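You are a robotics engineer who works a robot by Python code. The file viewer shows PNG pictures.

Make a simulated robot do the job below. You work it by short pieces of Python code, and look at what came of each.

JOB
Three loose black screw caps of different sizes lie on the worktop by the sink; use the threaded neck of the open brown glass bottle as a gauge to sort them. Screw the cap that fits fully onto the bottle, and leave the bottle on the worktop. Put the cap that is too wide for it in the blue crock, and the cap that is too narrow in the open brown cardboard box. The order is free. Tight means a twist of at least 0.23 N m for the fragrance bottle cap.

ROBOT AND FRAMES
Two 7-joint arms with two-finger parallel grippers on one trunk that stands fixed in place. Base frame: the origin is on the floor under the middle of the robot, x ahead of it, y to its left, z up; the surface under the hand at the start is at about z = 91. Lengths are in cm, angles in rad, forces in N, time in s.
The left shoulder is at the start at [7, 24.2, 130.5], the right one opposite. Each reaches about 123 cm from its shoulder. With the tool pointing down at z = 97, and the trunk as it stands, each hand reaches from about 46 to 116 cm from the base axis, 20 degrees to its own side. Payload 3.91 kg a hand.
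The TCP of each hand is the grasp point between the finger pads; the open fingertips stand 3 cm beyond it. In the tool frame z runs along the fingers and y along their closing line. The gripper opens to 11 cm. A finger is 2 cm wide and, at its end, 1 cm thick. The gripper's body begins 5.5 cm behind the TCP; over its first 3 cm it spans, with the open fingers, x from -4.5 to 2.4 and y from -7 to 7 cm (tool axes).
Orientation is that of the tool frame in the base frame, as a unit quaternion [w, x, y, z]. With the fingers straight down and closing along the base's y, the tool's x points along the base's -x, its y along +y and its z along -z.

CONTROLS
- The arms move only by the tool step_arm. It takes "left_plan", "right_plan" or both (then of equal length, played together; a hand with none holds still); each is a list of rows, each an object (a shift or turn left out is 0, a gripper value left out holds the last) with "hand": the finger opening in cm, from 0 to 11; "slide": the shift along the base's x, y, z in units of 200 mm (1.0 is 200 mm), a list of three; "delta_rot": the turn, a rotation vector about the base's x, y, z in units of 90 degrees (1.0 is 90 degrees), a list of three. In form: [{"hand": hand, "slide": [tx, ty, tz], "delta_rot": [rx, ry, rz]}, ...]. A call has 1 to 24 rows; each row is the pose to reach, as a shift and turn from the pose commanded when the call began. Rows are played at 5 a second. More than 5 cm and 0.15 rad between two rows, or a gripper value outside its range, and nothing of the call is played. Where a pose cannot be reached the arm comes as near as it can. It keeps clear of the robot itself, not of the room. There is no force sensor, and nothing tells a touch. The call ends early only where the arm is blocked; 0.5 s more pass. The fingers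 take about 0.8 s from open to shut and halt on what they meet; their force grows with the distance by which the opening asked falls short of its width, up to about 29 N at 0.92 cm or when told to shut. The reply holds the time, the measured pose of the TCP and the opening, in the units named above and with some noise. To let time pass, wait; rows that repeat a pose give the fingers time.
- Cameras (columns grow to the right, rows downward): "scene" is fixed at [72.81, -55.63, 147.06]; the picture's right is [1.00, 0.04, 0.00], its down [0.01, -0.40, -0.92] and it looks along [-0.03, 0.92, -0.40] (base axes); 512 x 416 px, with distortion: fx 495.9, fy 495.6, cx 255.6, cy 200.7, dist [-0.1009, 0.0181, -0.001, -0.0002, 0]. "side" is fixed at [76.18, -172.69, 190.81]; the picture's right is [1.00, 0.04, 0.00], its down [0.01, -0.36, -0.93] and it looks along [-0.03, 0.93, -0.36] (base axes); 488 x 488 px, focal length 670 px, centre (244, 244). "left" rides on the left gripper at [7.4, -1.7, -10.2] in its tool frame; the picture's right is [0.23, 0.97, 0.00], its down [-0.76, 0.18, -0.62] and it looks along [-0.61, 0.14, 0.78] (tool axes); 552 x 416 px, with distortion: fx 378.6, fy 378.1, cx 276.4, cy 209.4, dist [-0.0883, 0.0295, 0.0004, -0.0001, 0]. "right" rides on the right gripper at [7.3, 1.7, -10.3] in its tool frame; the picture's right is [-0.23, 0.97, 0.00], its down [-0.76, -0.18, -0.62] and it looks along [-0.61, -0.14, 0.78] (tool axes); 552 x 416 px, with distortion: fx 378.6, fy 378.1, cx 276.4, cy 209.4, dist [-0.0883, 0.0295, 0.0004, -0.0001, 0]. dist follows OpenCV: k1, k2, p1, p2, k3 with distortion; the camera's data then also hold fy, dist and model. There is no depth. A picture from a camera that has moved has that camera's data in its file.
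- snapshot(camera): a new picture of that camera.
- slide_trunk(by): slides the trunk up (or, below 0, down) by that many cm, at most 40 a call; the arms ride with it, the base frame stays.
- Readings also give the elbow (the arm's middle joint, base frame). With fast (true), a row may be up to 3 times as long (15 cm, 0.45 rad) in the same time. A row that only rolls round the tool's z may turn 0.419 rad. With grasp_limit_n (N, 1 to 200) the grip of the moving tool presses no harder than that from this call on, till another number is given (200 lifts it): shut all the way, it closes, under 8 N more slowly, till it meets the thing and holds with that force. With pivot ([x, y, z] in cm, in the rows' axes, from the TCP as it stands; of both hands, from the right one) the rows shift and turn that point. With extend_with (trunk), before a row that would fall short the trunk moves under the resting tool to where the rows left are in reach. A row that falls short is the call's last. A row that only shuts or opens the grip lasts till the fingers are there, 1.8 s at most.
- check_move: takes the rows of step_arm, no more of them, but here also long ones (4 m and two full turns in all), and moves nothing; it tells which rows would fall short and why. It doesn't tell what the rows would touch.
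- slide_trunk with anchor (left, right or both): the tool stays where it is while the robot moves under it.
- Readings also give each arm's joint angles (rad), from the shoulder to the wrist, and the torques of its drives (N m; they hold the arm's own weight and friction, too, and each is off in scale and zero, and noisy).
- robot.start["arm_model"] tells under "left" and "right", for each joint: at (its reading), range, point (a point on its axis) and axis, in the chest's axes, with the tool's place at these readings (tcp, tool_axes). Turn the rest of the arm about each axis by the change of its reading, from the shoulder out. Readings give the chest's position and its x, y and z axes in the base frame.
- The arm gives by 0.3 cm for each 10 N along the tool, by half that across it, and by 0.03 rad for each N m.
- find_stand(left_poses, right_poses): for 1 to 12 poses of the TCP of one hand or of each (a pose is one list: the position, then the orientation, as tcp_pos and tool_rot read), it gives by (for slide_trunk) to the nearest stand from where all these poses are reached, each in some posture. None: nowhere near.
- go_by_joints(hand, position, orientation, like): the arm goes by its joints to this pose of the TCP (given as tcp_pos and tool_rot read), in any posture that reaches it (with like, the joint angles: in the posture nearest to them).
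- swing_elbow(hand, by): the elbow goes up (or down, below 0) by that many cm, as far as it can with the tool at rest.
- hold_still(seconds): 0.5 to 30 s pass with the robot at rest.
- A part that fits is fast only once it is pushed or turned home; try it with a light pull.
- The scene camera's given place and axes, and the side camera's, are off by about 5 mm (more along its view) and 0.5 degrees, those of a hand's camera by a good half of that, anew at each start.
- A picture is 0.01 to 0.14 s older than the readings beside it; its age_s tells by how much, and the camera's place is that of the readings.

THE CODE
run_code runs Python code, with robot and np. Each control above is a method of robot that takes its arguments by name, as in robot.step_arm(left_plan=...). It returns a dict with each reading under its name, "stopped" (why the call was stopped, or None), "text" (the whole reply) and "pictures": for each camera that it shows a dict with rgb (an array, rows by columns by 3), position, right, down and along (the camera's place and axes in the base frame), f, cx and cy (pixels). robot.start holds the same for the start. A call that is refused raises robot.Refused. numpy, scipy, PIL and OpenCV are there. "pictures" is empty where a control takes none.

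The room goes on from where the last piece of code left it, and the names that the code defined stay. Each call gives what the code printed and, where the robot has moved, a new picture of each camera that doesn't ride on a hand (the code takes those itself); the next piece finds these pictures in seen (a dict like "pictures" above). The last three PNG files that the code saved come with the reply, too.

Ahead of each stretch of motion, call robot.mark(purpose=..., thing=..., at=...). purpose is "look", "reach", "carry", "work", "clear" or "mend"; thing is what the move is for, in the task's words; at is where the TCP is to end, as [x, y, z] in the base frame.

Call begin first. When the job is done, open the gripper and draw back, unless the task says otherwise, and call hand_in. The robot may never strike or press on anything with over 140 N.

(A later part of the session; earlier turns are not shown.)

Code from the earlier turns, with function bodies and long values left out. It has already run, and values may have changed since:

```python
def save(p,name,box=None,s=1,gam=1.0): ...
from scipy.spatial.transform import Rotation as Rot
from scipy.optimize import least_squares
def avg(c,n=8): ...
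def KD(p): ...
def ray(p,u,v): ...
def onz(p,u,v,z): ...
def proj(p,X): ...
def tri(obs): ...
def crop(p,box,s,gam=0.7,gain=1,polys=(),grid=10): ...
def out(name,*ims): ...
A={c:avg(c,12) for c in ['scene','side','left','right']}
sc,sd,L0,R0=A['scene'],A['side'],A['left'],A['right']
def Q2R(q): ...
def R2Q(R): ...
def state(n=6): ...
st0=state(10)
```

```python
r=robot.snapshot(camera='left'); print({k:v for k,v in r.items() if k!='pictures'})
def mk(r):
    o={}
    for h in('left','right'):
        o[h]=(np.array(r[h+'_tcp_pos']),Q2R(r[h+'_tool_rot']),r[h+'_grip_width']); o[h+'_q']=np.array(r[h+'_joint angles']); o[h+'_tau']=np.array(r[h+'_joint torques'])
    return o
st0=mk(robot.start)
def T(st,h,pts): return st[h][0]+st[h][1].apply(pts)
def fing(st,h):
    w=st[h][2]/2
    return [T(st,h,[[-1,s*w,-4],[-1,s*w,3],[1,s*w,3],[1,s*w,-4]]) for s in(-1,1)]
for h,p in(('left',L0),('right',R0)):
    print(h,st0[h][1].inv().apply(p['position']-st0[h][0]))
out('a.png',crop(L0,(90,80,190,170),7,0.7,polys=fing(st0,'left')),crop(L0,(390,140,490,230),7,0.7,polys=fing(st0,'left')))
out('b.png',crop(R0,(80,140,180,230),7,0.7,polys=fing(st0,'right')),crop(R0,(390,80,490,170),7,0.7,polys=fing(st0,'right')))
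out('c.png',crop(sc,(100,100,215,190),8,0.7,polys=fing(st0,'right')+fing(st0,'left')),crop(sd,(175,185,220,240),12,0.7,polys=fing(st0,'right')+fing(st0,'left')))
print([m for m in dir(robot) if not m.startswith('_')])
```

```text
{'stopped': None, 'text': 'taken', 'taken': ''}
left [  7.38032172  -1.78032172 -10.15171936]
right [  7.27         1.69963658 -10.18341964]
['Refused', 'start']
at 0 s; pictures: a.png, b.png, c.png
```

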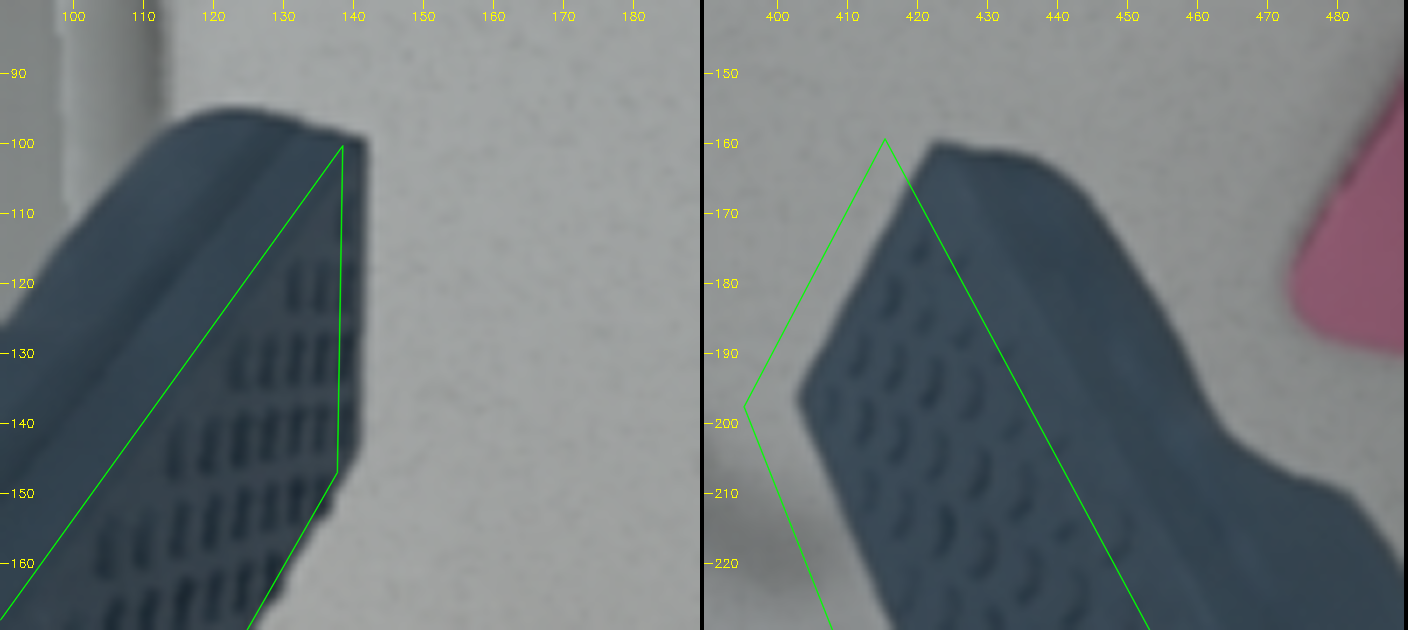

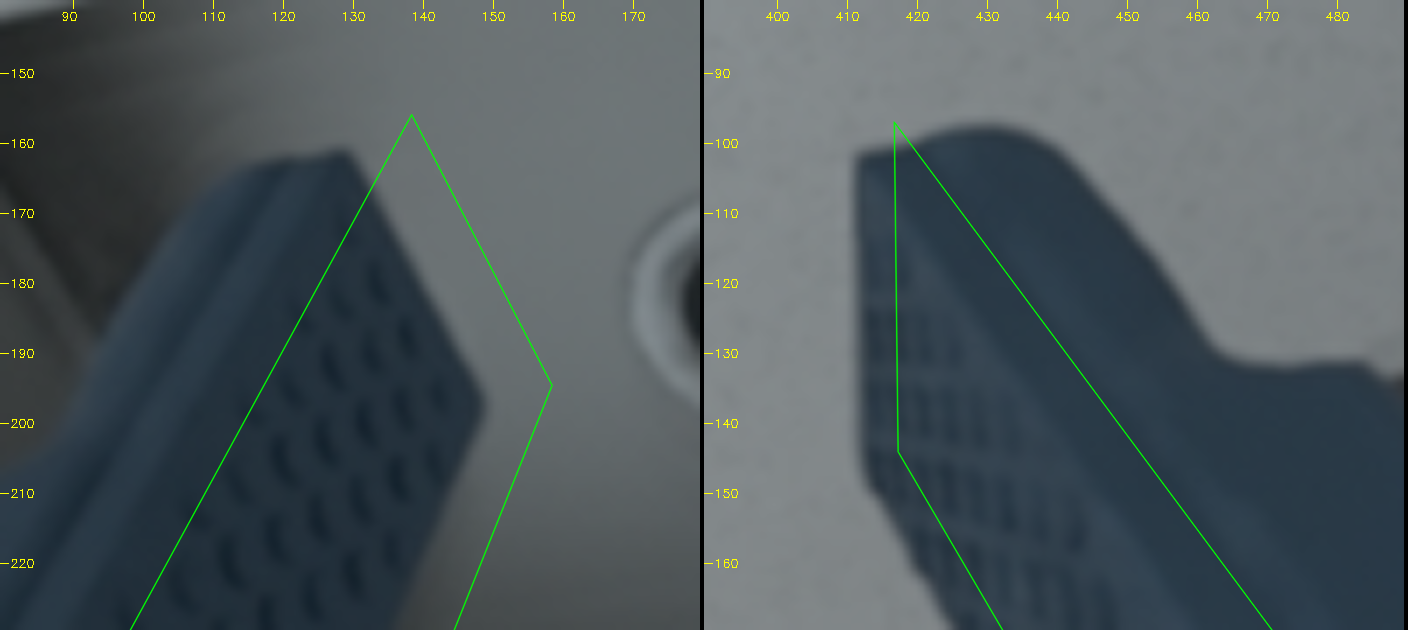

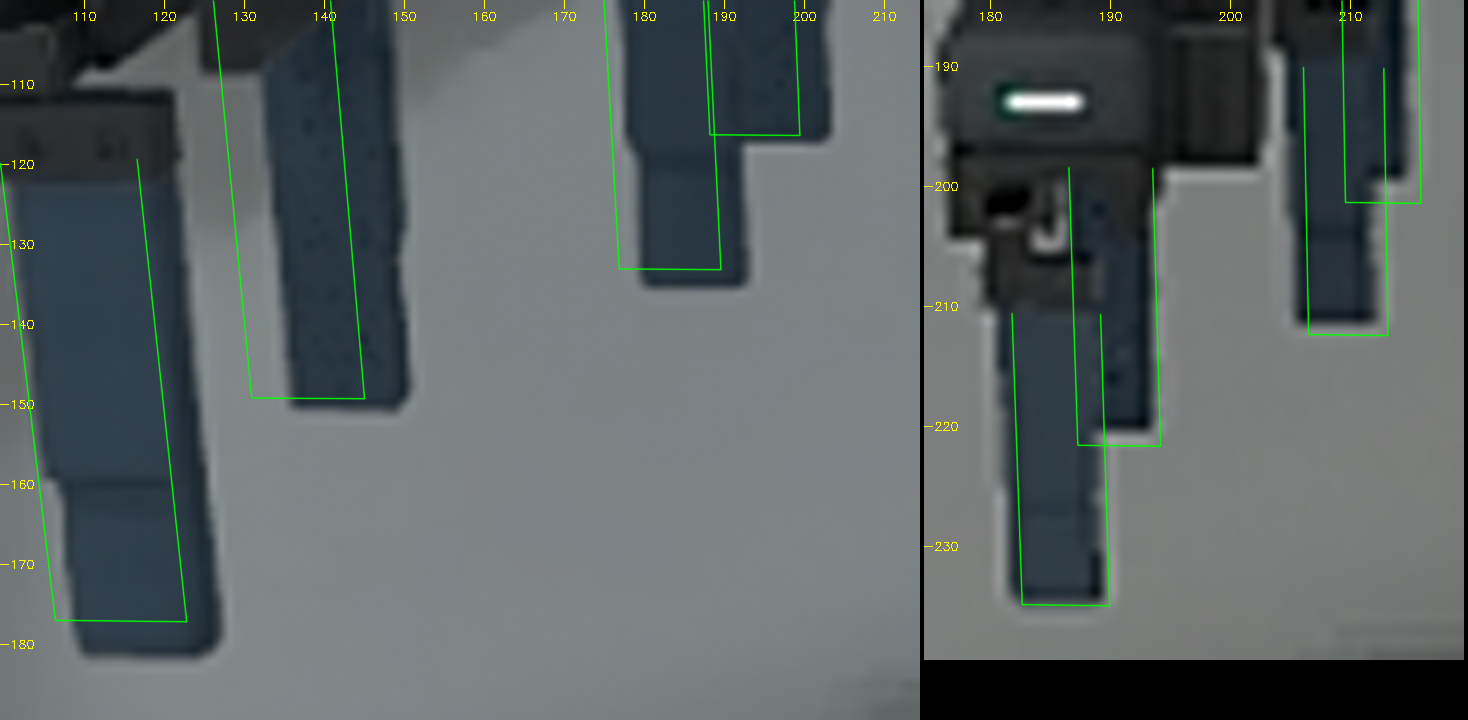

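```python
def corr(p,c):
    M=np.array([p['right'],p['down'],p['along']]).T
    q=dict(p); q['position']=p['position']+M@c[:3]
    M2=M@Rot.from_rotvec(c[3:]).as_matrix(); q['right'],q['down'],q['along']=M2.T
    return q
CN=['scene','side','left','right']
V={'sc':('scene',sc),'sd':('side',sd),'L0':('left',L0),'R0':('right',R0)}
PT={'mouth':[('sc',309,236.5),('sd',276.2,267.3),('L0',291.7,209.5)],
'small':[('sc',241.2,267),('sd',235.7,288.2),('L0',349.6,84.3),('R0',541.5,46.7)],
'big':[('sc',201,246),('sd',209,277.7),('L0',457.5,22.5)],
'mid':[('sc',189.2,284.7),('sd',205,297.5)],
'crock':[('sc',390.8,173.2),('sd',332.8,228.7)],
'bFLt':[('sc',370,304.3),('sd',309,303.5),('L0',188,218.5),('R0',411.5,233)],
'bNLt':[('sc',380.7,343.5),('sd',310.5,319.3),('L0',116,205.7),('R0',343.5,244.5)],
'bNLb':[('sc',377.3,368),('sd',310.3,333.6),('L0',126.7,186.5),('R0',339.3,224)],
'bFLb':[('sc',367,327),('L0',194,199),('R0',404,213.3)],
'bFRt':[('sc',441.5,305.3),('sd',350.3,303.7)],
'jugb':[('sc',375.5,273.5),('L0',297,239)],
'jugt':[('sc',383.5,202),('sd',321,246.3)],
'jughtip':[('sc',335,254),('sd',293.5,279.5),('L0',315,218)],
'jughtop':[('sc',341.5,205),('sd',295.7,248.7)],
'spout':[('sc',419.5,202.3),('sd',343,246.7)],
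'cab':[('sc',401,64.8),('sd',289.5,197.3)],
}
# known finger points: view, state, hand, (sx, sy, outer), u, v
FG=[('L0',st0,'left',(1,-1,0),142,99.3),('L0',st0,'left',(-1,-1,0),141,144.5),('L0',st0,'left',(1,1,0),422.5,160),('L0',st0,'left',(-1,1,0),402.7,196.5),
('R0',st0,'right',(1,-1,0),129.5,161),('R0',st0,'right',(-1,-1,0),149,197.3),('R0',st0,'right',(1,1,0),411.3,102),('R0',st0,'right',(-1,1,0),412,147.5),
('sc',st0,'right',(1,1,0),136,150.3),('sc',st0,'right',(-1,1,0),150.5,150.6),('sc',st0,'left',(-1,1,0),203.3,117),
('sc',st0,'right',(1,-1,1),109.3,181.5),('sc',st0,'right',(-1,-1,1),125.5,181.7),('sc',st0,'left',(1,-1,1),179.7,135.4),('sc',st0,'left',(-1,-1,1),192.5,135.4),
('sd',st0,'right',(1,-1,1),181.8,234.5),('sd',st0,'right',(-1,-1,1),189.2,234.5),('sd',st0,'right',(-1,1,0),193.5,220.3),('sd',st0,'left',(1,-1,1),205.5,211.5),('sd',st0,'left',(-1,-1,1),212.3,211.5),('sd',st0,'left',(-1,1,0),214.7,199.3)]
ZP={'mid':(92.7,0.4),'bNLb':(91,0.4),'bFLb':(91,0.4)}
def BA(verbose=True):
    names=list(PT); X0=[tri([(V[v][1],u,w) for v,u,w in PT[n]])[0] for n in names]
    vn=[v for v in V if V[v][0] in('left','right')]
    def unpack(x):
        C={c:x[6*i:6*i+6] for i,c in enumerate(CN)}; g=x[24:27]
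        E={v:x[27+6*i:33+6*i] for i,v in enumerate(vn)}
        X=dict(zip(names,x[27+6*len(vn):].reshape(-1,3))); return C,g,E,X
    def res(x):
        C,g,E,X=unpack(x); r=[]
        P={v:corr(V[v][1],C[V[v][0]]) for v in V}
        P2={v:(corr(P[v],E[v]) if v in E else P[v]) for v in V}
        for n in names:
            for v,u,w in PT[n]: r+=list((proj(P2[v],X[n])[0]-[u,w])/0.6)
        for v,st,h,(sx,sy,o),u,w in FG:
            r+=list((proj(P[v],T(st,h,[sx*(1+g[0]),sy*(st[h][2]/2+g[1]+o*0.9),3+g[2]]))[0]-[u,w])/0.8)
        for c in CN:
            s=np.array([.35,.35,.6,.006,.006,.006])*(1 if c in('scene','side') else .55); r+=list(C[c]/s)
        for v in vn: r+=list(E[v]/np.array([.03,.03,.03,.001,.001,.001]))
        r+=list(g/[.05,.06,.08])
        for n,(z,s) in ZP.items(): r.append((X[n][2]-z)/s)
        r.append((X['bFRt'][2]-X['bFLt'][2])/.1)
        return np.array(r)
    s=least_squares(res,np.r_[np.zeros(27+6*len(vn)),np.ravel(X0)],loss='soft_l1',f_scale=1.5)
    C,g,E,X=unpack(s.x); cov=np.linalg.inv(s.jac.T@s.jac); sg=np.sqrt(np.diag(cov))[27+6*len(vn):].reshape(-1,3)
    if verbose:
        print('rms',np.sqrt(np.mean(s.fun**2)),'g',g.round(3))
        for c in CN: print(c,C[c].round(4))
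        for n,e in zip(names,sg): print(n,X[n].round(2),e.round(2),[tuple((proj(corr(V[v][1],C[V[v][0]]),X[n])[0]-[u,w]).round(1)) for v,u,w in PT[n]] if verbose>1 else '')
    return C,X
np.set_printoptions(suppress=True,linewidth=160,legacy='1.25')
C,X=BA(2)
```

```text
rms 0.4382300873005993 g [-0.037  0.076  0.002]
scene [-0.3241 -0.2239 -0.0861 -0.0002 -0.0038 -0.0045]
side [-0.0026 -0.1446 -0.1607 -0.0039  0.0009  0.0042]
left [-0.2     0.0398  0.0375  0.0005 -0.0013 -0.0018]
right [ 0.2811 -0.1446  0.0415  0.0018  0.0011  0.0005]
mouth [ 79.59  30.75 102.46] [0.13 0.13 0.17] [(0.2, -0.2), (0.0, -0.1), (-0.0, -0.3)]
small [65.87 34.99 92.52] [0.12 0.16 0.21] [(-0.1, 0.3), (-0.1, 0.3), (-0.0, -1.0), (0.5, 1.4)]
big [55.89 45.06 91.91] [0.11 0.22 0.26] [(0.1, -0.0), (-0.0, -0.1), (-0.0, -0.2)]
mid [56.   27.49 92.68] [0.17 0.65 0.37] [(0.1, 0.1), (-0.1, -0.1)]
crock [100.22  55.4  106.98] [0.44 2.02 0.76] [(-0.0, -0.2), (0.0, 0.4)]
bFLt [89.92 17.59 95.91] [0.15 0.13 0.17] [(-0.1, 0.1), (0.1, -0.2), (0.0, 0.1), (-0.1, -0.2)]
bNLt [89.85  6.89 95.98] [0.15 0.12 0.16] [(-0.0, -0.0), (0.4, -0.3), (-0.2, -0.1), (0.0, -0.2)]
bNLb [89.9   6.89 90.97] [0.15 0.13 0.17] [(0.0, -0.2), (0.2, 0.2), (-0.3, -0.2), (0.2, -0.1)]
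bFLb [89.93 17.65 90.98] [0.16 0.14 0.19] [(0.1, -0.3), (0.1, 0.1), (-0.4, -0.3)]
bFRt [102.77  17.63  95.91] [0.2  0.3  0.19] [(0.1, -0.1), (-0.2, 0.0)]
jugb [94.6  35.96 90.95] [0.21 0.2  0.25] [(-0.4, 0.4), (0.0, 0.4)]
jugt [ 94.46  35.46 108.07] [0.36 1.63 0.71] [(0.0, -0.2), (-0.1, 0.3)]
jughtip [85.64 36.14 95.57] [0.15 0.17 0.2 ] [(-0.1, 0.0), (-0.0, 0.1), (-0.0, 0.0)]
jughtop [ 86.06  35.17 107.34] [0.31 2.32 1.01] [(0.0, -0.0), (-0.0, 0.0)]
spout [101.82  35.87 107.93] [0.38 1.3  0.57] [(0.0, -0.0), (-0.0, 0.0)]
cab [ 81.68 -18.38 142.23] [0.18 0.8  0.19] [(0.0, 0.0), (-0.1, -0.1)]
at 0 s; pictures: none, as the robot has not moved
```

```python
scC,sdC,L0C,R0C=[corr(p,C[c]) for p,c in zip((sc,sd,L0,R0),CN)]
out('a.png',crop(sd,(0,60,244,488),2.5,0.6,grid=20),crop(sd,(244,200,488,488),3.5,0.7,grid=20))
print('wall/worktop',onz(scC,300,190.5,91),onz(sdC,280,241.5,91),onz(scC,210,189,91))
print('floor',onz(sdC,120,423,0),onz(sdC,160,424,0))
print('front edge',onz(scC,182,265,91),onz(scC,140,395,91))
print('back',onz(scC,470,282,91),onz(scC,420,200,91))
print('tap end',tri([(scC,448,414),(sdC,316,314)]))
def rows(st,h,poses,w=None):
    p0,Rr0=st[h][0],st[h][1]; o=[]
    for ps in poses:
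        p,R=ps[:2]
        d={'slide':((np.array(p)-p0)/20).tolist(),'delta_rot':((R*Rr0.inv()).as_rotvec()/(np.pi/2)).tolist()}
        if len(ps)>2 and ps[2] is not None: d['hand']=float(ps[2])
        o.append(d)
    return o
RD=Q2R([0,0,1,0])
def down(yaw): return Rot.from_euler('z',yaw,degrees=True)*RD
r=robot.check_move(left_plan=rows(st0,'left',[([56,45,105],down(0)),([56,45,94.3],down(0)),([70,35,108],down(0)),([79.6,30.7,105],down(0)),([79.6,45,114],down(0)),([100,55,114],down(0)),([100,55,104],down(0))]))
print({k:v for k,v in r.items()})
```

```text
wall/worktop [80.36796546 82.51588459 91.        ] [81.86510941 83.52422803 91.        ] [53.24423876 82.43892192 91.        ]
floor [ 9.29385827 83.5598189   0.        ] [27.94464422 83.35483782  0.        ]
front edge [52.6160493  37.81608942 91.        ] [52.87962487 -0.67167624 91.        ]
back [114.28492789  33.13339026  91.        ] [115.02558422  76.89174566  91.        ]
tap end (array([ 88.53766567, -23.54979501, 113.31259561]), [array([ 2.5, -1.8]), array([-0.9,  0.7])])
{'stopped': None, 'text': 'left hand would fall short: row 7 (row 7: joint 7 at its end (1 is at the shoulder); short by 3.0 cm and 0.0 rad; another posture of the arm reaches the last pose; with extend_with the robot looks for a place from which the rows are in reach)', 'left hand would fall short': 'row 7 (row 7: joint 7 at its end (1 is at the shoulder); short by 3.0 cm and 0.0 rad; another posture of the arm reaches the last pose; with extend_with the robot looks for a place from which the rows are in reach)', 'pictures': {}}
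at 0 s; pictures: scene, side, a.png
```

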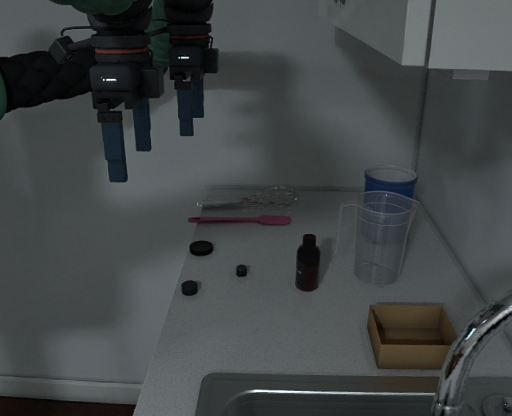

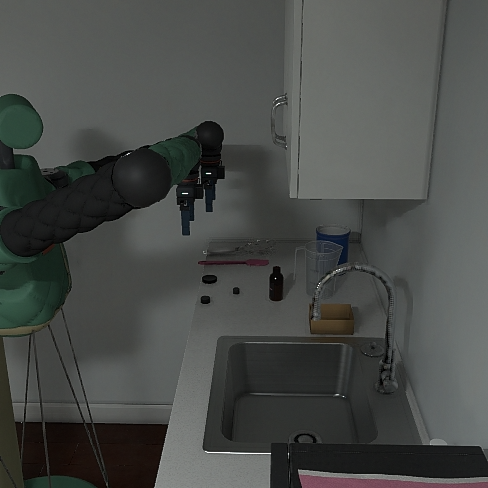

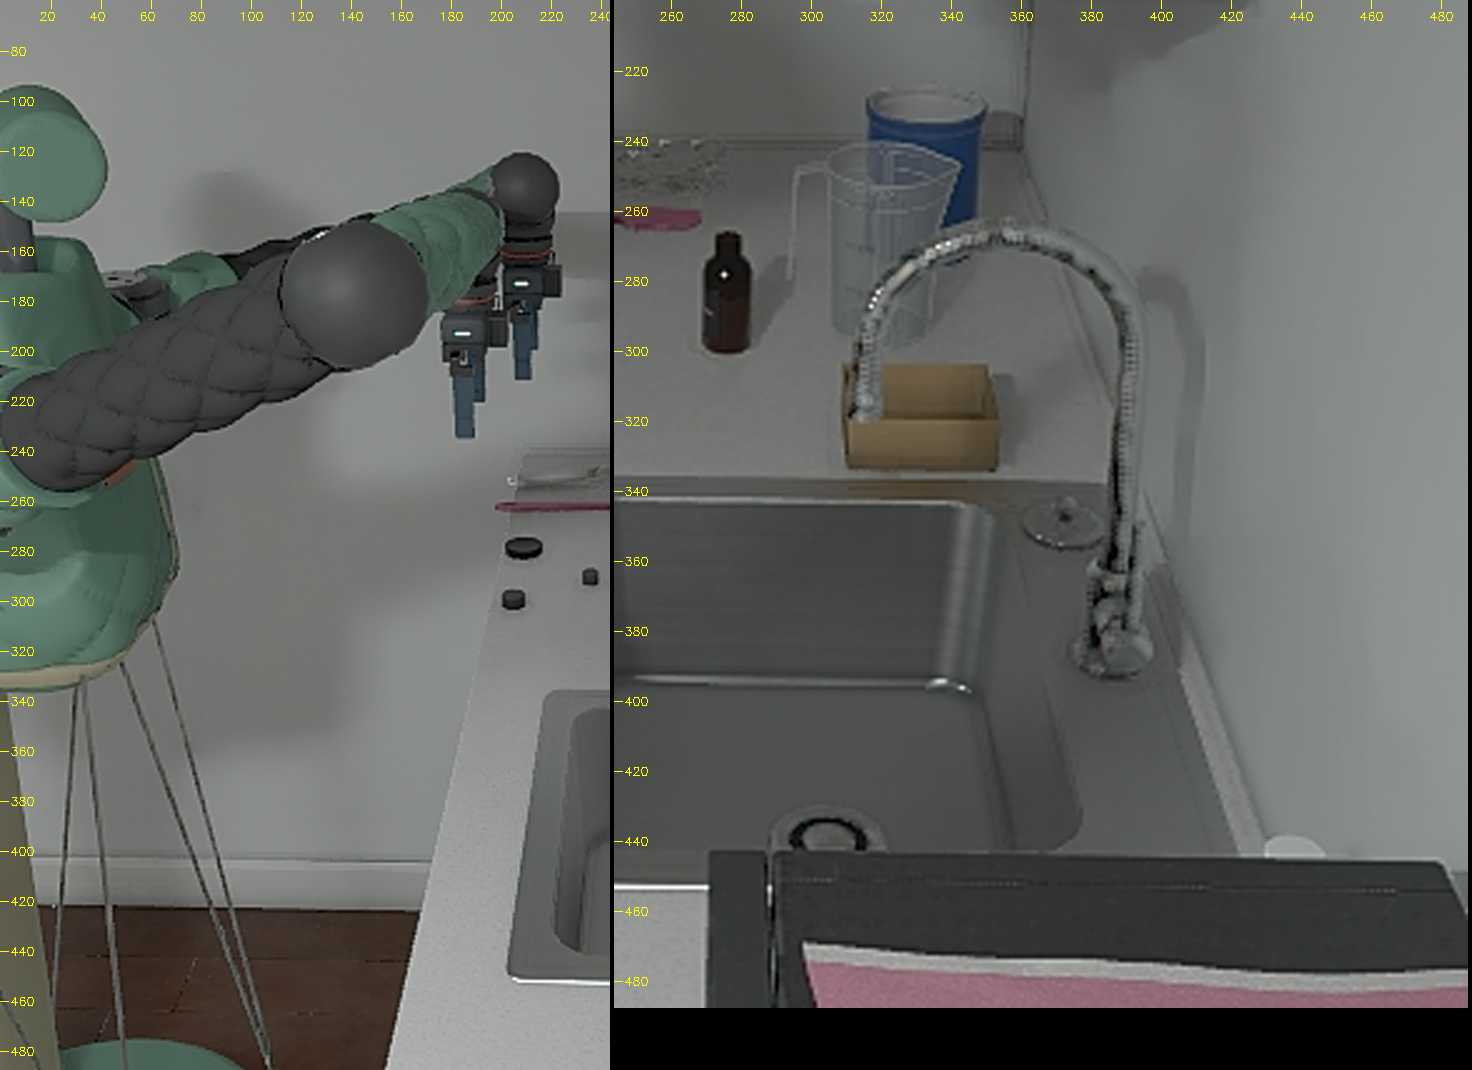

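```python
AM=robot.start['arm_model']; chest=np.array(robot.start['chest position']); chR=np.array(robot.start['chest axes']).T
def FK(h,q):
    m=AM[h]; R=np.eye(3); t=np.zeros(3); P=[];Ax=[]
    for i in range(7):
        a=np.array(m['axis'][i]);a/=np.linalg.norm(a);p=np.array(m['point'][i])
        P.append(chest+chR@(R@p+t));Ax.append(chR@R@a)
        Ri=Rot.from_rotvec(a*(q[i]-m['at'][i])).as_matrix()
        t=R@(p-Ri@p)+t;R=R@Ri
    return chest+chR@(R@np.array(m['tcp'])+t),Rot.from_matrix(chR@R@np.array(m['tool_axes']).T),np.array(P),np.array(Ax)
print(FK('left',st0['left_q'])[0],FK('left',st0['left_q'])[2][3],FK('right',st0['right_q'])[0],FK('right',st0['right_q'])[2][3])
def track(h,q,poses,n=25,pr=True):
    q=np.array(q,float)
    for ps in poses:
        p1,R1=np.array(ps[0],float),ps[1]
        p0,Ra,_,_=FK(h,q); rv=(R1*Ra.inv()).as_rotvec()
        for s in np.linspace(0,1,n+1)[1:]:
            for it in range(2):
                p,R,P,Ax=FK(h,q)
                e=np.r_[(p0+(p1-p0)*s-p)/100,(Rot.from_rotvec(rv*s)*Ra*R.inv()).as_rotvec()]
                J=np.r_[np.cross(Ax,(p-P)/100).T,Ax.T]
                q=q+np.linalg.pinv(J)@e
        if pr: print(h,p1,q.round(2),'elbow',FK(h,q)[2][3].round(0))
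    return q
def sideR(head,tilt):
    z=np.array([np.cos(np.radians(tilt)),0,-np.sin(np.radians(tilt))]);x=np.array([np.sin(np.radians(tilt)),0,np.cos(np.radians(tilt))])
    return Rot.from_euler('z',head,degrees=True)*Rot.from_matrix(np.c_[x,np.cross(z,x),z])
print(sideR(0,90).as_quat(),down(180).as_quat())
track('left',st0['left_q'],[([56,45,105],down(60)),([56,45,94.3],down(60)),([79.6,30.7,106],down(90)),([79.6,45,114],down(90)),([100,55,114],down(90)),([100,55,105],down(90)),([100,55,114],down(90)),([75,45,114],sideR(-70,60)),([73,37,99],sideR(-45,15)),([79.6,30.7,96],sideR(-45,15))])
track('right',st0['right_q'],[([66,35,105],down(0)),([66,35,94.3],down(0)),([79.6,30.7,106],down(0)),([96,12,102],down(0)),([96,12,95],down(0)),([80,12,105],down(0)),([56,27,94.3],down(45)),([79.6,30.7,106],down(45)),([79.6,30.7,106],down(90))]);
```

```text
[ 57.73928953  24.24621901 129.68093459] [ 39.33629872  67.81480294 132.18458834] [ 53.06070473   3.85964762 129.83741744] [ 50.15447435 -45.70756273 155.34609415]
[1. 0. 0. 0.] [-1.  0.  0.  0.]
left [ 56.  45. 105.] [ 1.25  1.43 -1.37  2.21 -1.68  1.51 -1.32] elbow [ 18.  77. 128.]
left [56.  45.  94.3] [ 1.13  1.39 -1.46  2.16 -1.82  1.35 -1.31] elbow [ 19.  77. 125.]
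left [ 79.6  30.7 106. ] [ 1.34  0.9  -1.35  1.73 -1.71  1.62 -0.76] elbow [ 43.  64. 123.]
left [ 79.6  45.  114. ] [ 1.41  1.06 -1.31  1.67 -1.64  1.7  -0.98] elbow [ 36.  70. 127.]
left [100.  55. 114.] [ 1.5   0.72 -1.34  0.84 -1.73  1.67 -1.46] elbow [ 50.  57. 128.]
left [100.  55. 105.] [ 1.41  0.71 -1.35  0.83 -1.74  1.57 -1.46] elbow [ 50.  57. 124.]
left [100.  55. 114.] [ 1.5   0.72 -1.34  0.84 -1.73  1.67 -1.46] elbow [ 50.  57. 128.]
left [ 75.  45. 114.] [ 1.21  1.25 -1.13  1.78 -1.31  1.3  -0.75] elbow [ 27.  75. 125.]
left [73. 37. 99.] [ 0.51  1.27 -0.86  1.95 -0.74  0.18 -1.25] elbow [ 18.  75. 115.]
left [79.6 30.7 96. ] [ 0.78  1.12 -1.15  1.83 -0.88  0.11 -1.11] elbow [ 27.  72. 113.]
right [ 66.  35. 105.] [ 1.75 -0.16 -1.9   1.42 -1.33  1.25 -1.64] elbow [ 59. -12. 139.]
right [66.  35.  94.3] [ 1.64 -0.19 -1.99  1.37 -1.41  1.16 -1.63] elbow [ 60. -11. 133.]
right [ 79.6  30.7 106. ] [ 1.71 -0.13 -1.9   1.16 -1.3   1.31 -1.91] elbow [ 60. -14. 137.]
right [ 96.  12. 102.] [ 1.63  0.03 -1.93  0.92 -1.3   1.32 -2.29] elbow [ 61. -22. 132.]
right [96. 12. 95.] [ 1.55  0.01 -1.95  0.87 -1.33  1.27 -2.31] elbow [ 61. -21. 128.]
right [ 80.  12. 105.] [ 1.75  0.2  -1.95  1.48 -1.35  1.25 -1.92] elbow [ 60. -31. 139.]
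right [56.  27.  94.3] [ 1.66 -0.05 -1.99  1.74 -1.55  1.14 -2.17] elbow [ 61. -18. 134.]
right [ 79.6  30.7 106. ] [ 1.68 -0.12 -1.86  1.16 -1.34  1.34 -2.69] elbow [ 60. -14. 135.]
right [ 79.6  30.7 106. ] [ 1.66 -0.11 -1.82  1.16 -1.38  1.37 -3.47] elbow [ 60. -15. 134.]
at 0 s; pictures: none, as the robot has not moved
```

```python
out('a.png',crop(L0,(470,200,552,320),8,0.7),crop(sc,(180,170,260,205),8,0.7))
for uv in [(530,280),(551,256)]: print(onz(L0C,*uv,91))
# finger outline in tool frame (on plane x=+1)
def toolpt(p,st,h,u,v,ax,val):
    Ri=st[h][1].inv(); o=Ri.apply(p['position']-st[h][0]); d=Ri.apply(ray(p,u,v)); return o+d*(val-o[ax])/d[ax]
for uv in [(411.3,102),(441,100),(463,131),(484,131),(551,205)]: print(uv,toolpt(R0C,st0,'right',*uv,0,0.97).round(2))
def circ(c,r,n=60):
    a=np.linspace(0,2*np.pi,n); return np.array(c)+np.c_[r*np.cos(a),r*np.sin(a),0*a]
ck=X['crock']
out('b.png',crop(scC,(350,155,430,255),8,0.7,polys=[circ(ck,6),circ(ck,5.4),circ([ck[0],ck[1],91],5.6)]),crop(L0C,(340,240,440,305),7,0.7,polys=[circ([ck[0],ck[1],91.3],5.6)]))
```

```text
[94.62654009 84.05268225 91.        ]
[87.78639627 83.69585627 91.        ]
(411.3, 102) [0.97 5.57 2.95]
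(441, 100) [0.97 6.54 2.64]
(463, 131) [0.97 6.4  0.29]
(484, 131) [0.97 6.95 0.07]
(551, 205) [ 0.97  6.92 -3.56]
at 0 s; pictures: a.png, b.png
```

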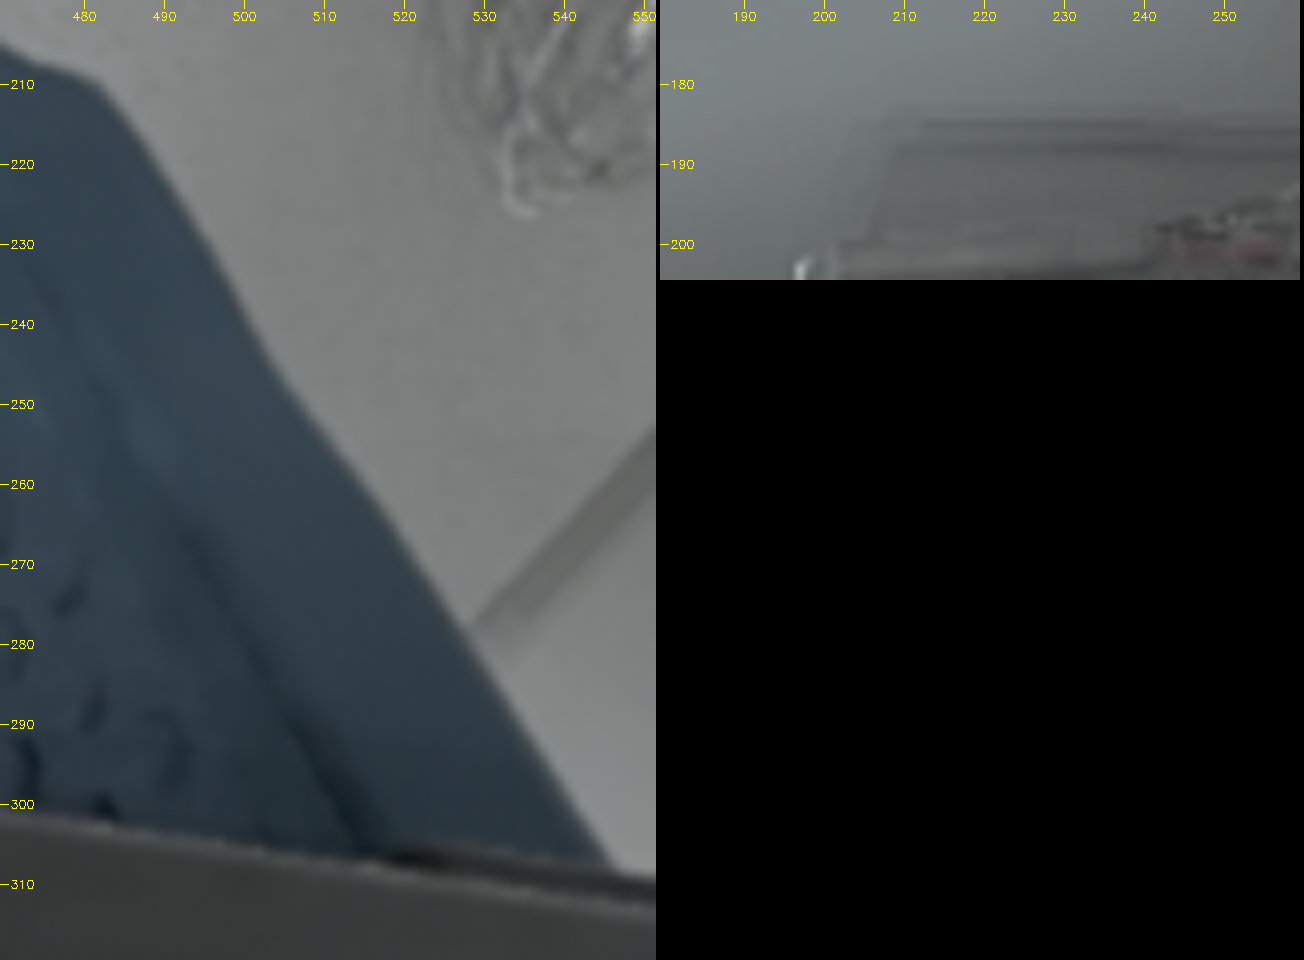

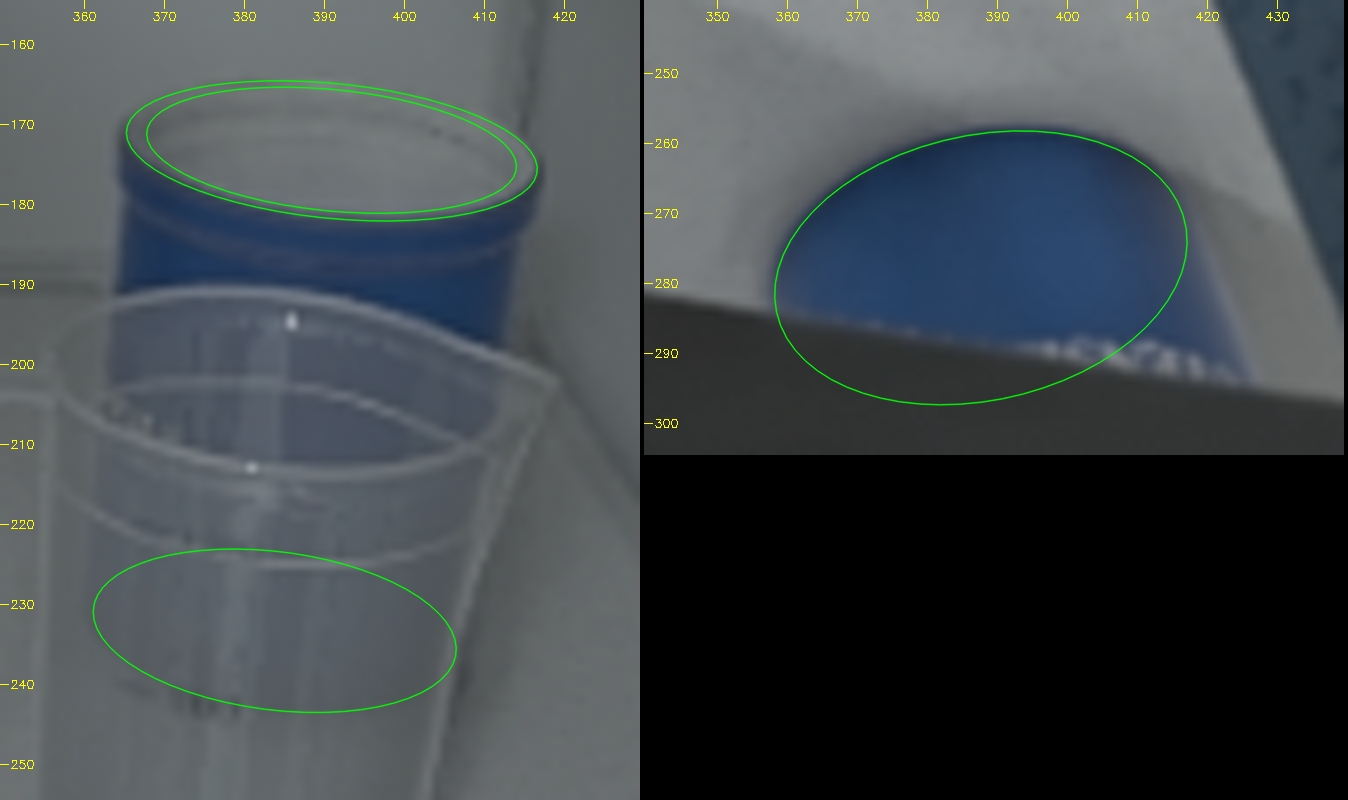

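```python
from scipy.interpolate import CubicSpline, PchipInterpolator
cmd={h:[st0[h][0].copy(),RD,11.0] for h in('left','right')}
st=st0
def path(h,wps,n=None,vmax=3.6,wmax=0.135,ease=True):
    """wps: list of (pos,rot,width). smooth path from the commanded pose"""
    P=[cmd[h][0]];Rs=[cmd[h][1]];W=[cmd[h][2]]
    for w in wps:
        P.append(np.array(w[0],float));Rs.append(w[1] if len(w)>1 and w[1] is not None else Rs[-1]);W.append(w[2] if len(w)>2 and w[2] is not None else W[-1])
    P=np.array(P)
    d=[max(np.linalg.norm(P[i+1]-P[i])/vmax,(Rs[i+1]*Rs[i].inv()).magnitude()/wmax,0.3) for i in range(len(P)-1)]
    s=np.r_[0,np.cumsum(d)]
    f=PchipInterpolator(s,P) if len(P)>2 else (lambda x:P[0]+(P[1]-P[0])*x/s[-1])
    from scipy.spatial.transform import Slerp
    sl=Slerp(s,Rot.concatenate(Rs))
    if n is None: n=int(np.ceil(s[-1]))+(2 if ease else 0)
    v=np.ones(n)
    if ease and n>=5: v[0]=v[-1]=0.35; v[1]=v[-2]=0.75
    u=np.clip(np.cumsum(v)/v.sum()*s[-1],0,s[-1])
    return [(np.array(f(x)),sl(x),float(np.interp(x,s,W))) for x in u]
def mkrows(h,ps):
    p0,R0_,_=cmd[h]
    return [{'slide':((p-p0)/20).tolist(),'delta_rot':((R*R0_.inv()).as_rotvec()/(np.pi/2)).tolist(),'hand':float(w)} for p,R,w in ps]
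def lim(h,ps):
    q=[cmd[h]]+list(ps)
    return len(ps),round(max(np.linalg.norm(b[0]-a[0]) for a,b in zip(q,q[1:])),2),round(max((b[1]*a[1].inv()).magnitude() for a,b in zip(q,q[1:])),3)
def show(r):
    print('t',r['t'],'stopped',r['stopped'])
    for h in('left','right'):
        s=st[h]; print(h,s[0],'err',(s[0]-cmd[h][0]).round(2),'rot err',(s[1]*cmd[h][1].inv()).as_rotvec().round(3),'w',s[2],'elbow',r[h+'_elbow'],'\n   q',st[h+'_q'],'tau',st[h+'_tau'])
    print('chest',r['chest position'])
def go(left=None,right=None,check=False,quiet=False,**kw):
    global st,last
    pl={h:list(p) for h,p in(('left',left),('right',right)) if p}
    n=max(len(p) for p in pl.values())
    for h in pl: pl[h]+= [pl[h][-1]]*(n-len(pl[h]))
    args={h+'_plan':mkrows(h,p) for h,p in pl.items()}
    if check:
        print({h:lim(h,p) for h,p in pl.items()},robot.check_move(**args)['text']); return
    r=robot.step_arm(**args,**kw); last=r
    for h,p in pl.items(): cmd[h]=[p[-1][0].copy(),p[-1][1],p[-1][2]]
    st=mk(r)
    if not quiet or r['stopped']: show(r)
    if r['stopped']: print(r['text'])
    return r
pl=path('left',[([55.9,45.05,101],down(70),7.5)],n=13)
go(left=pl,check=True)
robot.mark(purpose='reach',thing='cap that is too wide',at=[55.9,45.05,94.3])
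r=go(left=pl); print(r['text'])
L1=avg('left',6); st1=st
out('a.png',crop(corr(L1,C['left']),(0,0,552,416),2,0.7,polys=[circ(X['big'],2.62),circ([*X['big'][:2],91],2.62)],grid=20))
```

```text
{'left': (13, 3.13, 0.109)} every row is in reach
t 3.7 stopped None
left [ 55.66  44.98 101.21] err [-0.24 -0.07  0.21] rot err [-0.003  0.    -0.004] w 7.49 elbow [17.6, 77.23, 127.53] 
   q [ 1.171  1.431 -1.363  2.22  -1.737  1.45  -1.131] tau [22.7  15.41 14.92  2.72  0.54  0.1   0.32]
right [ 54.16   3.95 129.4 ] err [ 0.01 -0.01 -0.01] rot err [-0.002  0.002  0.   ] w 11.01 elbow [50.31, -46.28, 155.21] 
   q [ 2.098  0.48  -1.735  2.136 -1.133  1.405 -1.56 ] tau [40.1  -0.27 15.12 -6.46  0.01  0.14  0.02]
chest [0.86, 0.35, 130.91]
t: 3.7
left_tcp_pos: [55.66, 44.98, 101.21]
left_tool_rot: [-0.001, -0.572, 0.82, -0.001]
left_grip_width: 7.49
left_joint angles: [1.171, 1.431, -1.363, 2.22, -1.737, 1.45, -1.131]
left_joint torques: [22.7, 15.41, 14.92, 2.72, 0.54, 0.1, 0.32]
left_elbow: [17.6, 77.23, 127.53]
right_tcp_pos: [54.16, 3.95, 129.4]
right_tool_rot: [-0.001, 0.0, 1.0, -0.001]
right_grip_width: 11.01
right_joint angles: [2.098, 0.48, -1.735, 2.136, -1.133, 1.405, -1.56]
right_joint torques: [40.1, -0.27, 15.12, -6.46, 0.01, 0.14, 0.02]
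right_elbow: [50.31, -46.28, 155.21]
left joints allow a turn about the tool's z of: [1.745, -4.014]
trunk travel left (down, up): [-75.0, 19.0]
chest position: [0.86, 0.35, 130.91]
chest axes: [[1.0, 0.0, -0.0075], [-0.0001, 1.0, -0.0033], [0.0075, 0.0033, 1.0]]
at 4 s; pictures: scene, side, a.png
```

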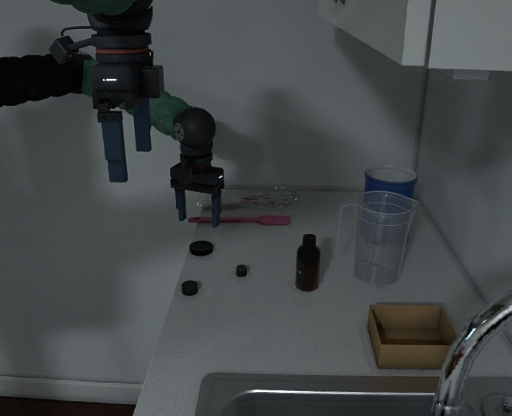

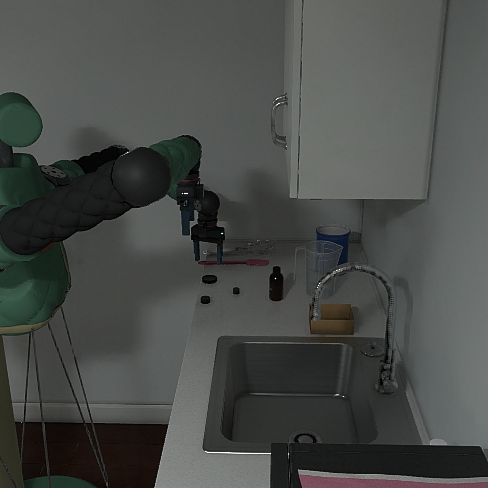

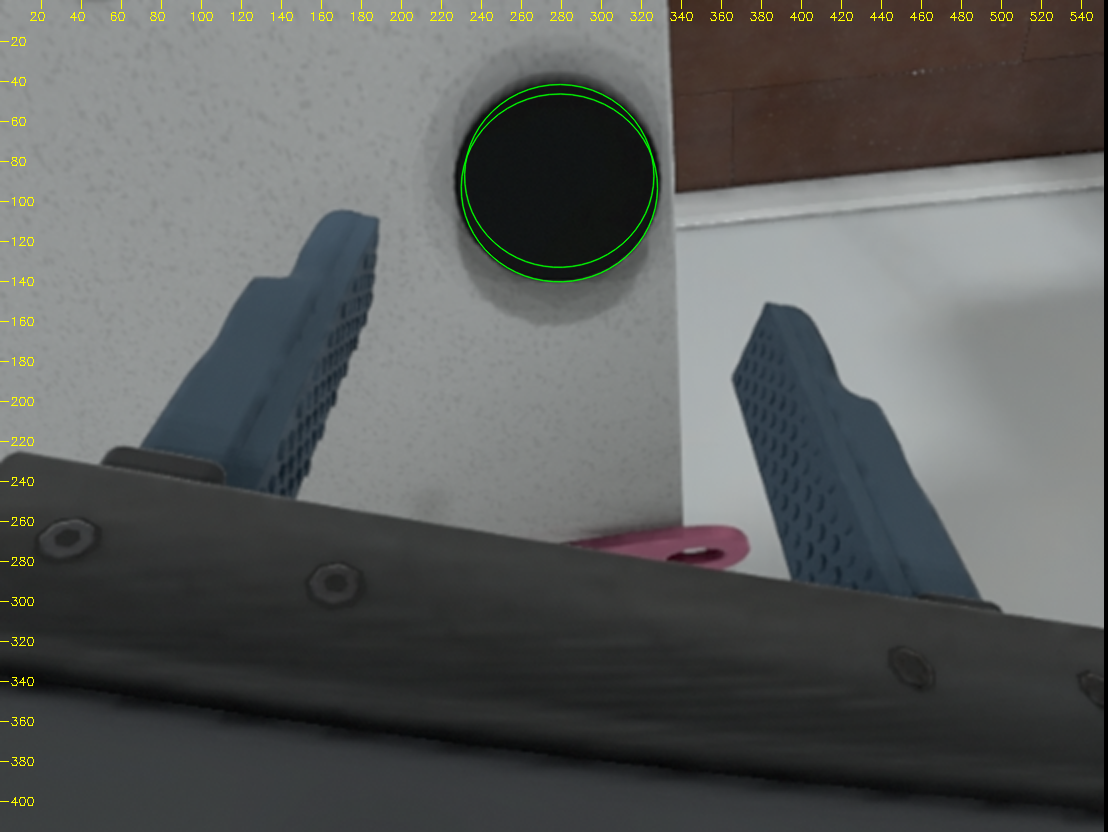

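```python
def off(h): return st[h][0]-cmd[h][0]
def grip(h,w,**kw): return go(**{h:[(cmd[h][0],cmd[h][1],w)]},**kw)
tgt=np.array([55.92,45.0,94.27])-off('left')
go(left=path('left',[(tgt,None,7.0)],n=5),quiet=True); print(st['left'][0])
grip('left',0,grasp_limit_n=15)
L2=avg('left',4); st2=st
assert 4.6<st['left'][2]<5.6
m=X['mouth']
robot.mark(purpose='carry',thing='cap that is too wide, to the bottle neck as gauge',at=[m[0],m[1],107.2])
pl=path('left',[(cmd['left'][0]+[0.5,-0.3,5],),([68,38,106],down(80)),([m[0],m[1],107.2]-off('left'),down(90))],n=13)
go(left=pl,check=True)
go(left=pl)
L3=avg('left',6); st3=st; sc3=avg('scene',8)
out('a.png',crop(corr(L2,C['left']),(100,0,452,260),2,0.7,grid=20),crop(corr(L3,C['left']),(100,0,452,260),2,0.7,polys=[circ(m,1.23)],grid=20))
out('b.png',crop(corr(sc3,C['scene']),(265,170,355,300),8,0.6,polys=[circ(m,1.23)]))
```

```text
[56.02 45.01 94.05]
t 6.8 stopped None
left [55.92 45.03 94.17] err [-0.24 -0.04  0.11] rot err [-0.001  0.002  0.004] w 5.44 elbow [18.64, 76.84, 125.38] 
   q [ 1.079  1.398 -1.405  2.175 -1.831  1.354 -1.117] tau [22.09 19.19 14.21  4.    0.37 -0.03  0.22]
right [ 54.15   3.94 129.41] err [ 0.   -0.02  0.  ] rot err [-0.002  0.002  0.   ] w 11.01 elbow [50.31, -45.84, 155.1] 
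   q [ 2.098  0.48  -1.735  2.136 -1.133  1.405 -1.56 ] tau [40.78 -2.3  14.74 -7.64  0.06  0.14 -0.02]
chest [0.85, 0.33, 130.91]
{'left': (13, 3.57, 0.038)} every row is in reach
t 9.8 stopped None
left [ 79.82  30.96 107.3 ] err [-0.01  0.17  0.21] rot err [-0.003  0.    -0.003] w 5.44 elbow [41.76, 64.96, 123.34] 
   q [ 1.325  0.913 -1.309  1.766 -1.712  1.655 -0.747] tau [43.85  7.69 17.69  3.43  0.38  0.09  0.26]
right [ 54.16   3.95 129.41] err [ 0.01 -0.01  0.  ] rot err [-0.002  0.002  0.   ] w 11.01 elbow [50.16, -45.92, 155.61] 
   q [ 2.101  0.476 -1.731  2.14  -1.131  1.405 -1.553] tau [40.48 -1.01 14.87 -7.81  0.21  0.04 -0.04]
chest [1.27, 0.33, 130.74]
at 10 s; pictures: scene, side, a.png, b.png
```

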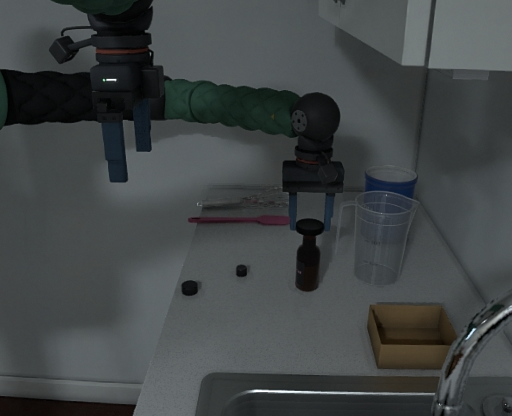

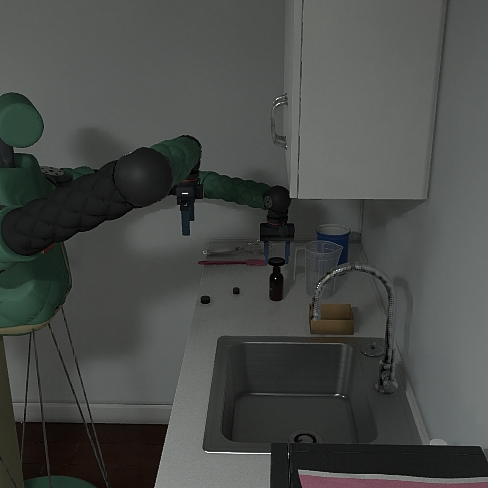

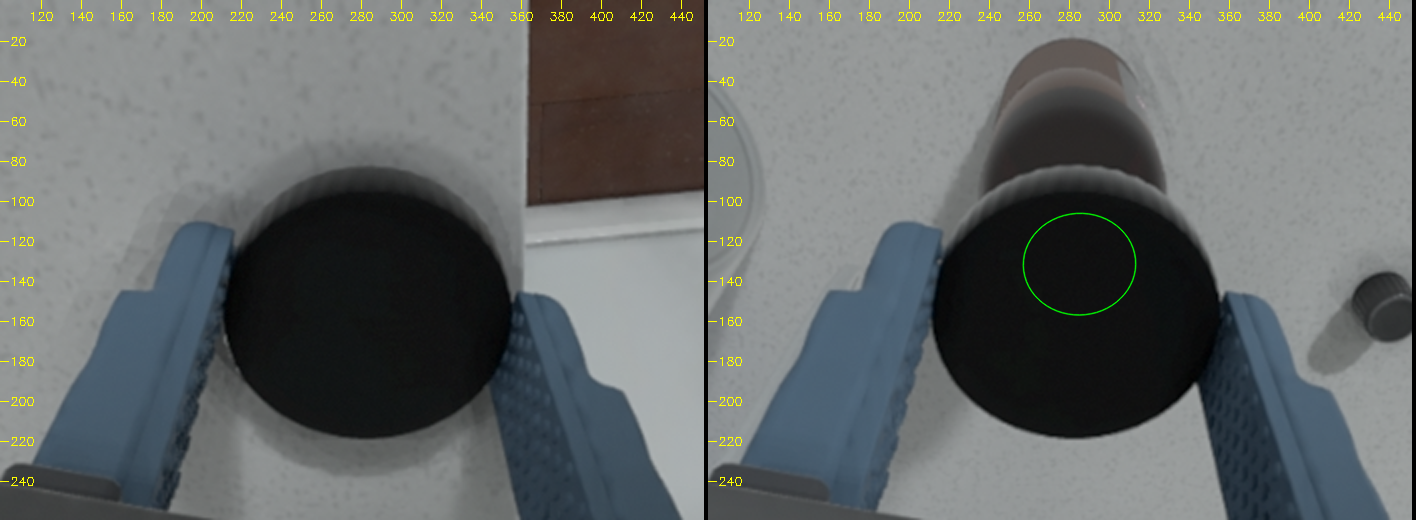

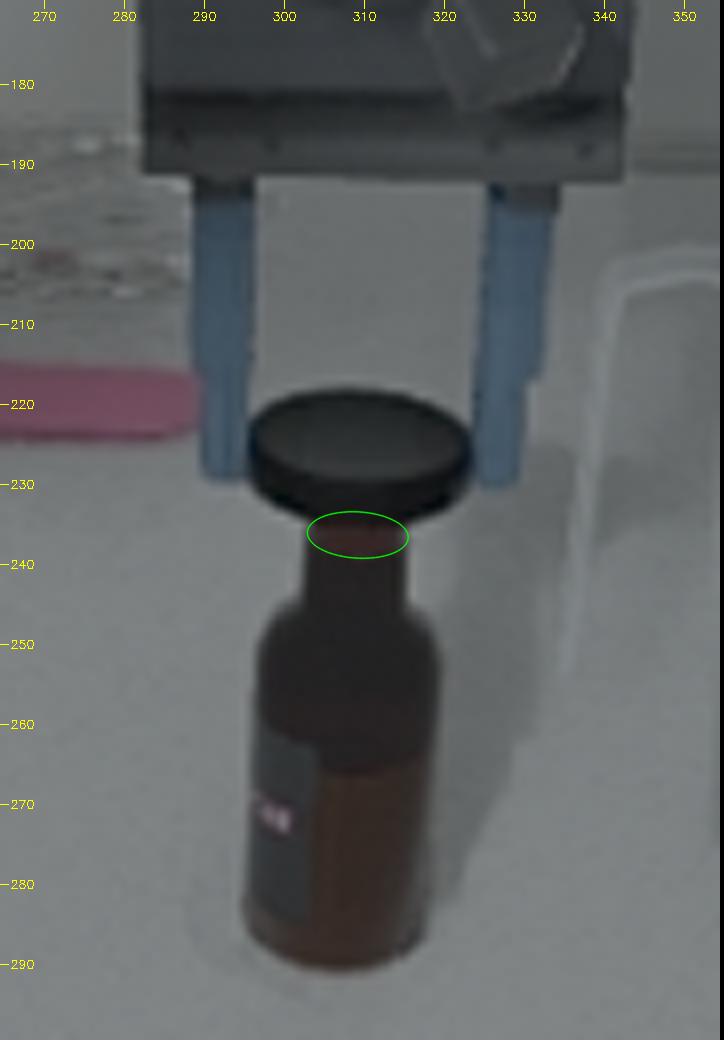

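```python
robot.mark(purpose='work',thing='gauge the wide cap on the bottle neck',at=[79.65,30.8,105.3])
go(left=path('left',[(np.array([79.65,30.8,105.3])-off('left'),)],n=3))
L4=avg('left',4); st4=st; sc4=avg('scene',8)
out('b.png',crop(corr(sc4,C['scene']),(265,170,355,300),8,0.6,polys=[circ(m,1.23)]))
```

```text
t 10.8 stopped None
left [ 79.51  30.62 105.42] err [-0.15 -0.01  0.33] rot err [-0.004 -0.001 -0.003] w 5.44 elbow [41.88, 64.92, 122.1] 
   q [ 1.302  0.911 -1.318  1.768 -1.731  1.63  -0.745] tau [43.5   8.23 17.86  4.71  0.45  0.08  0.22]
right [ 54.17   3.96 129.4 ] err [ 0.02  0.   -0.01] rot err [-0.002  0.002  0.   ] w 11.01 elbow [50.16, -45.92, 155.61] 
   q [ 2.101  0.476 -1.731  2.14  -1.131  1.405 -1.553] tau [40.45 -0.3  14.51 -6.79 -0.02  0.01 -0.02]
chest [1.25, 0.36, 130.74]
at 11 s; pictures: scene, side, b.png
```

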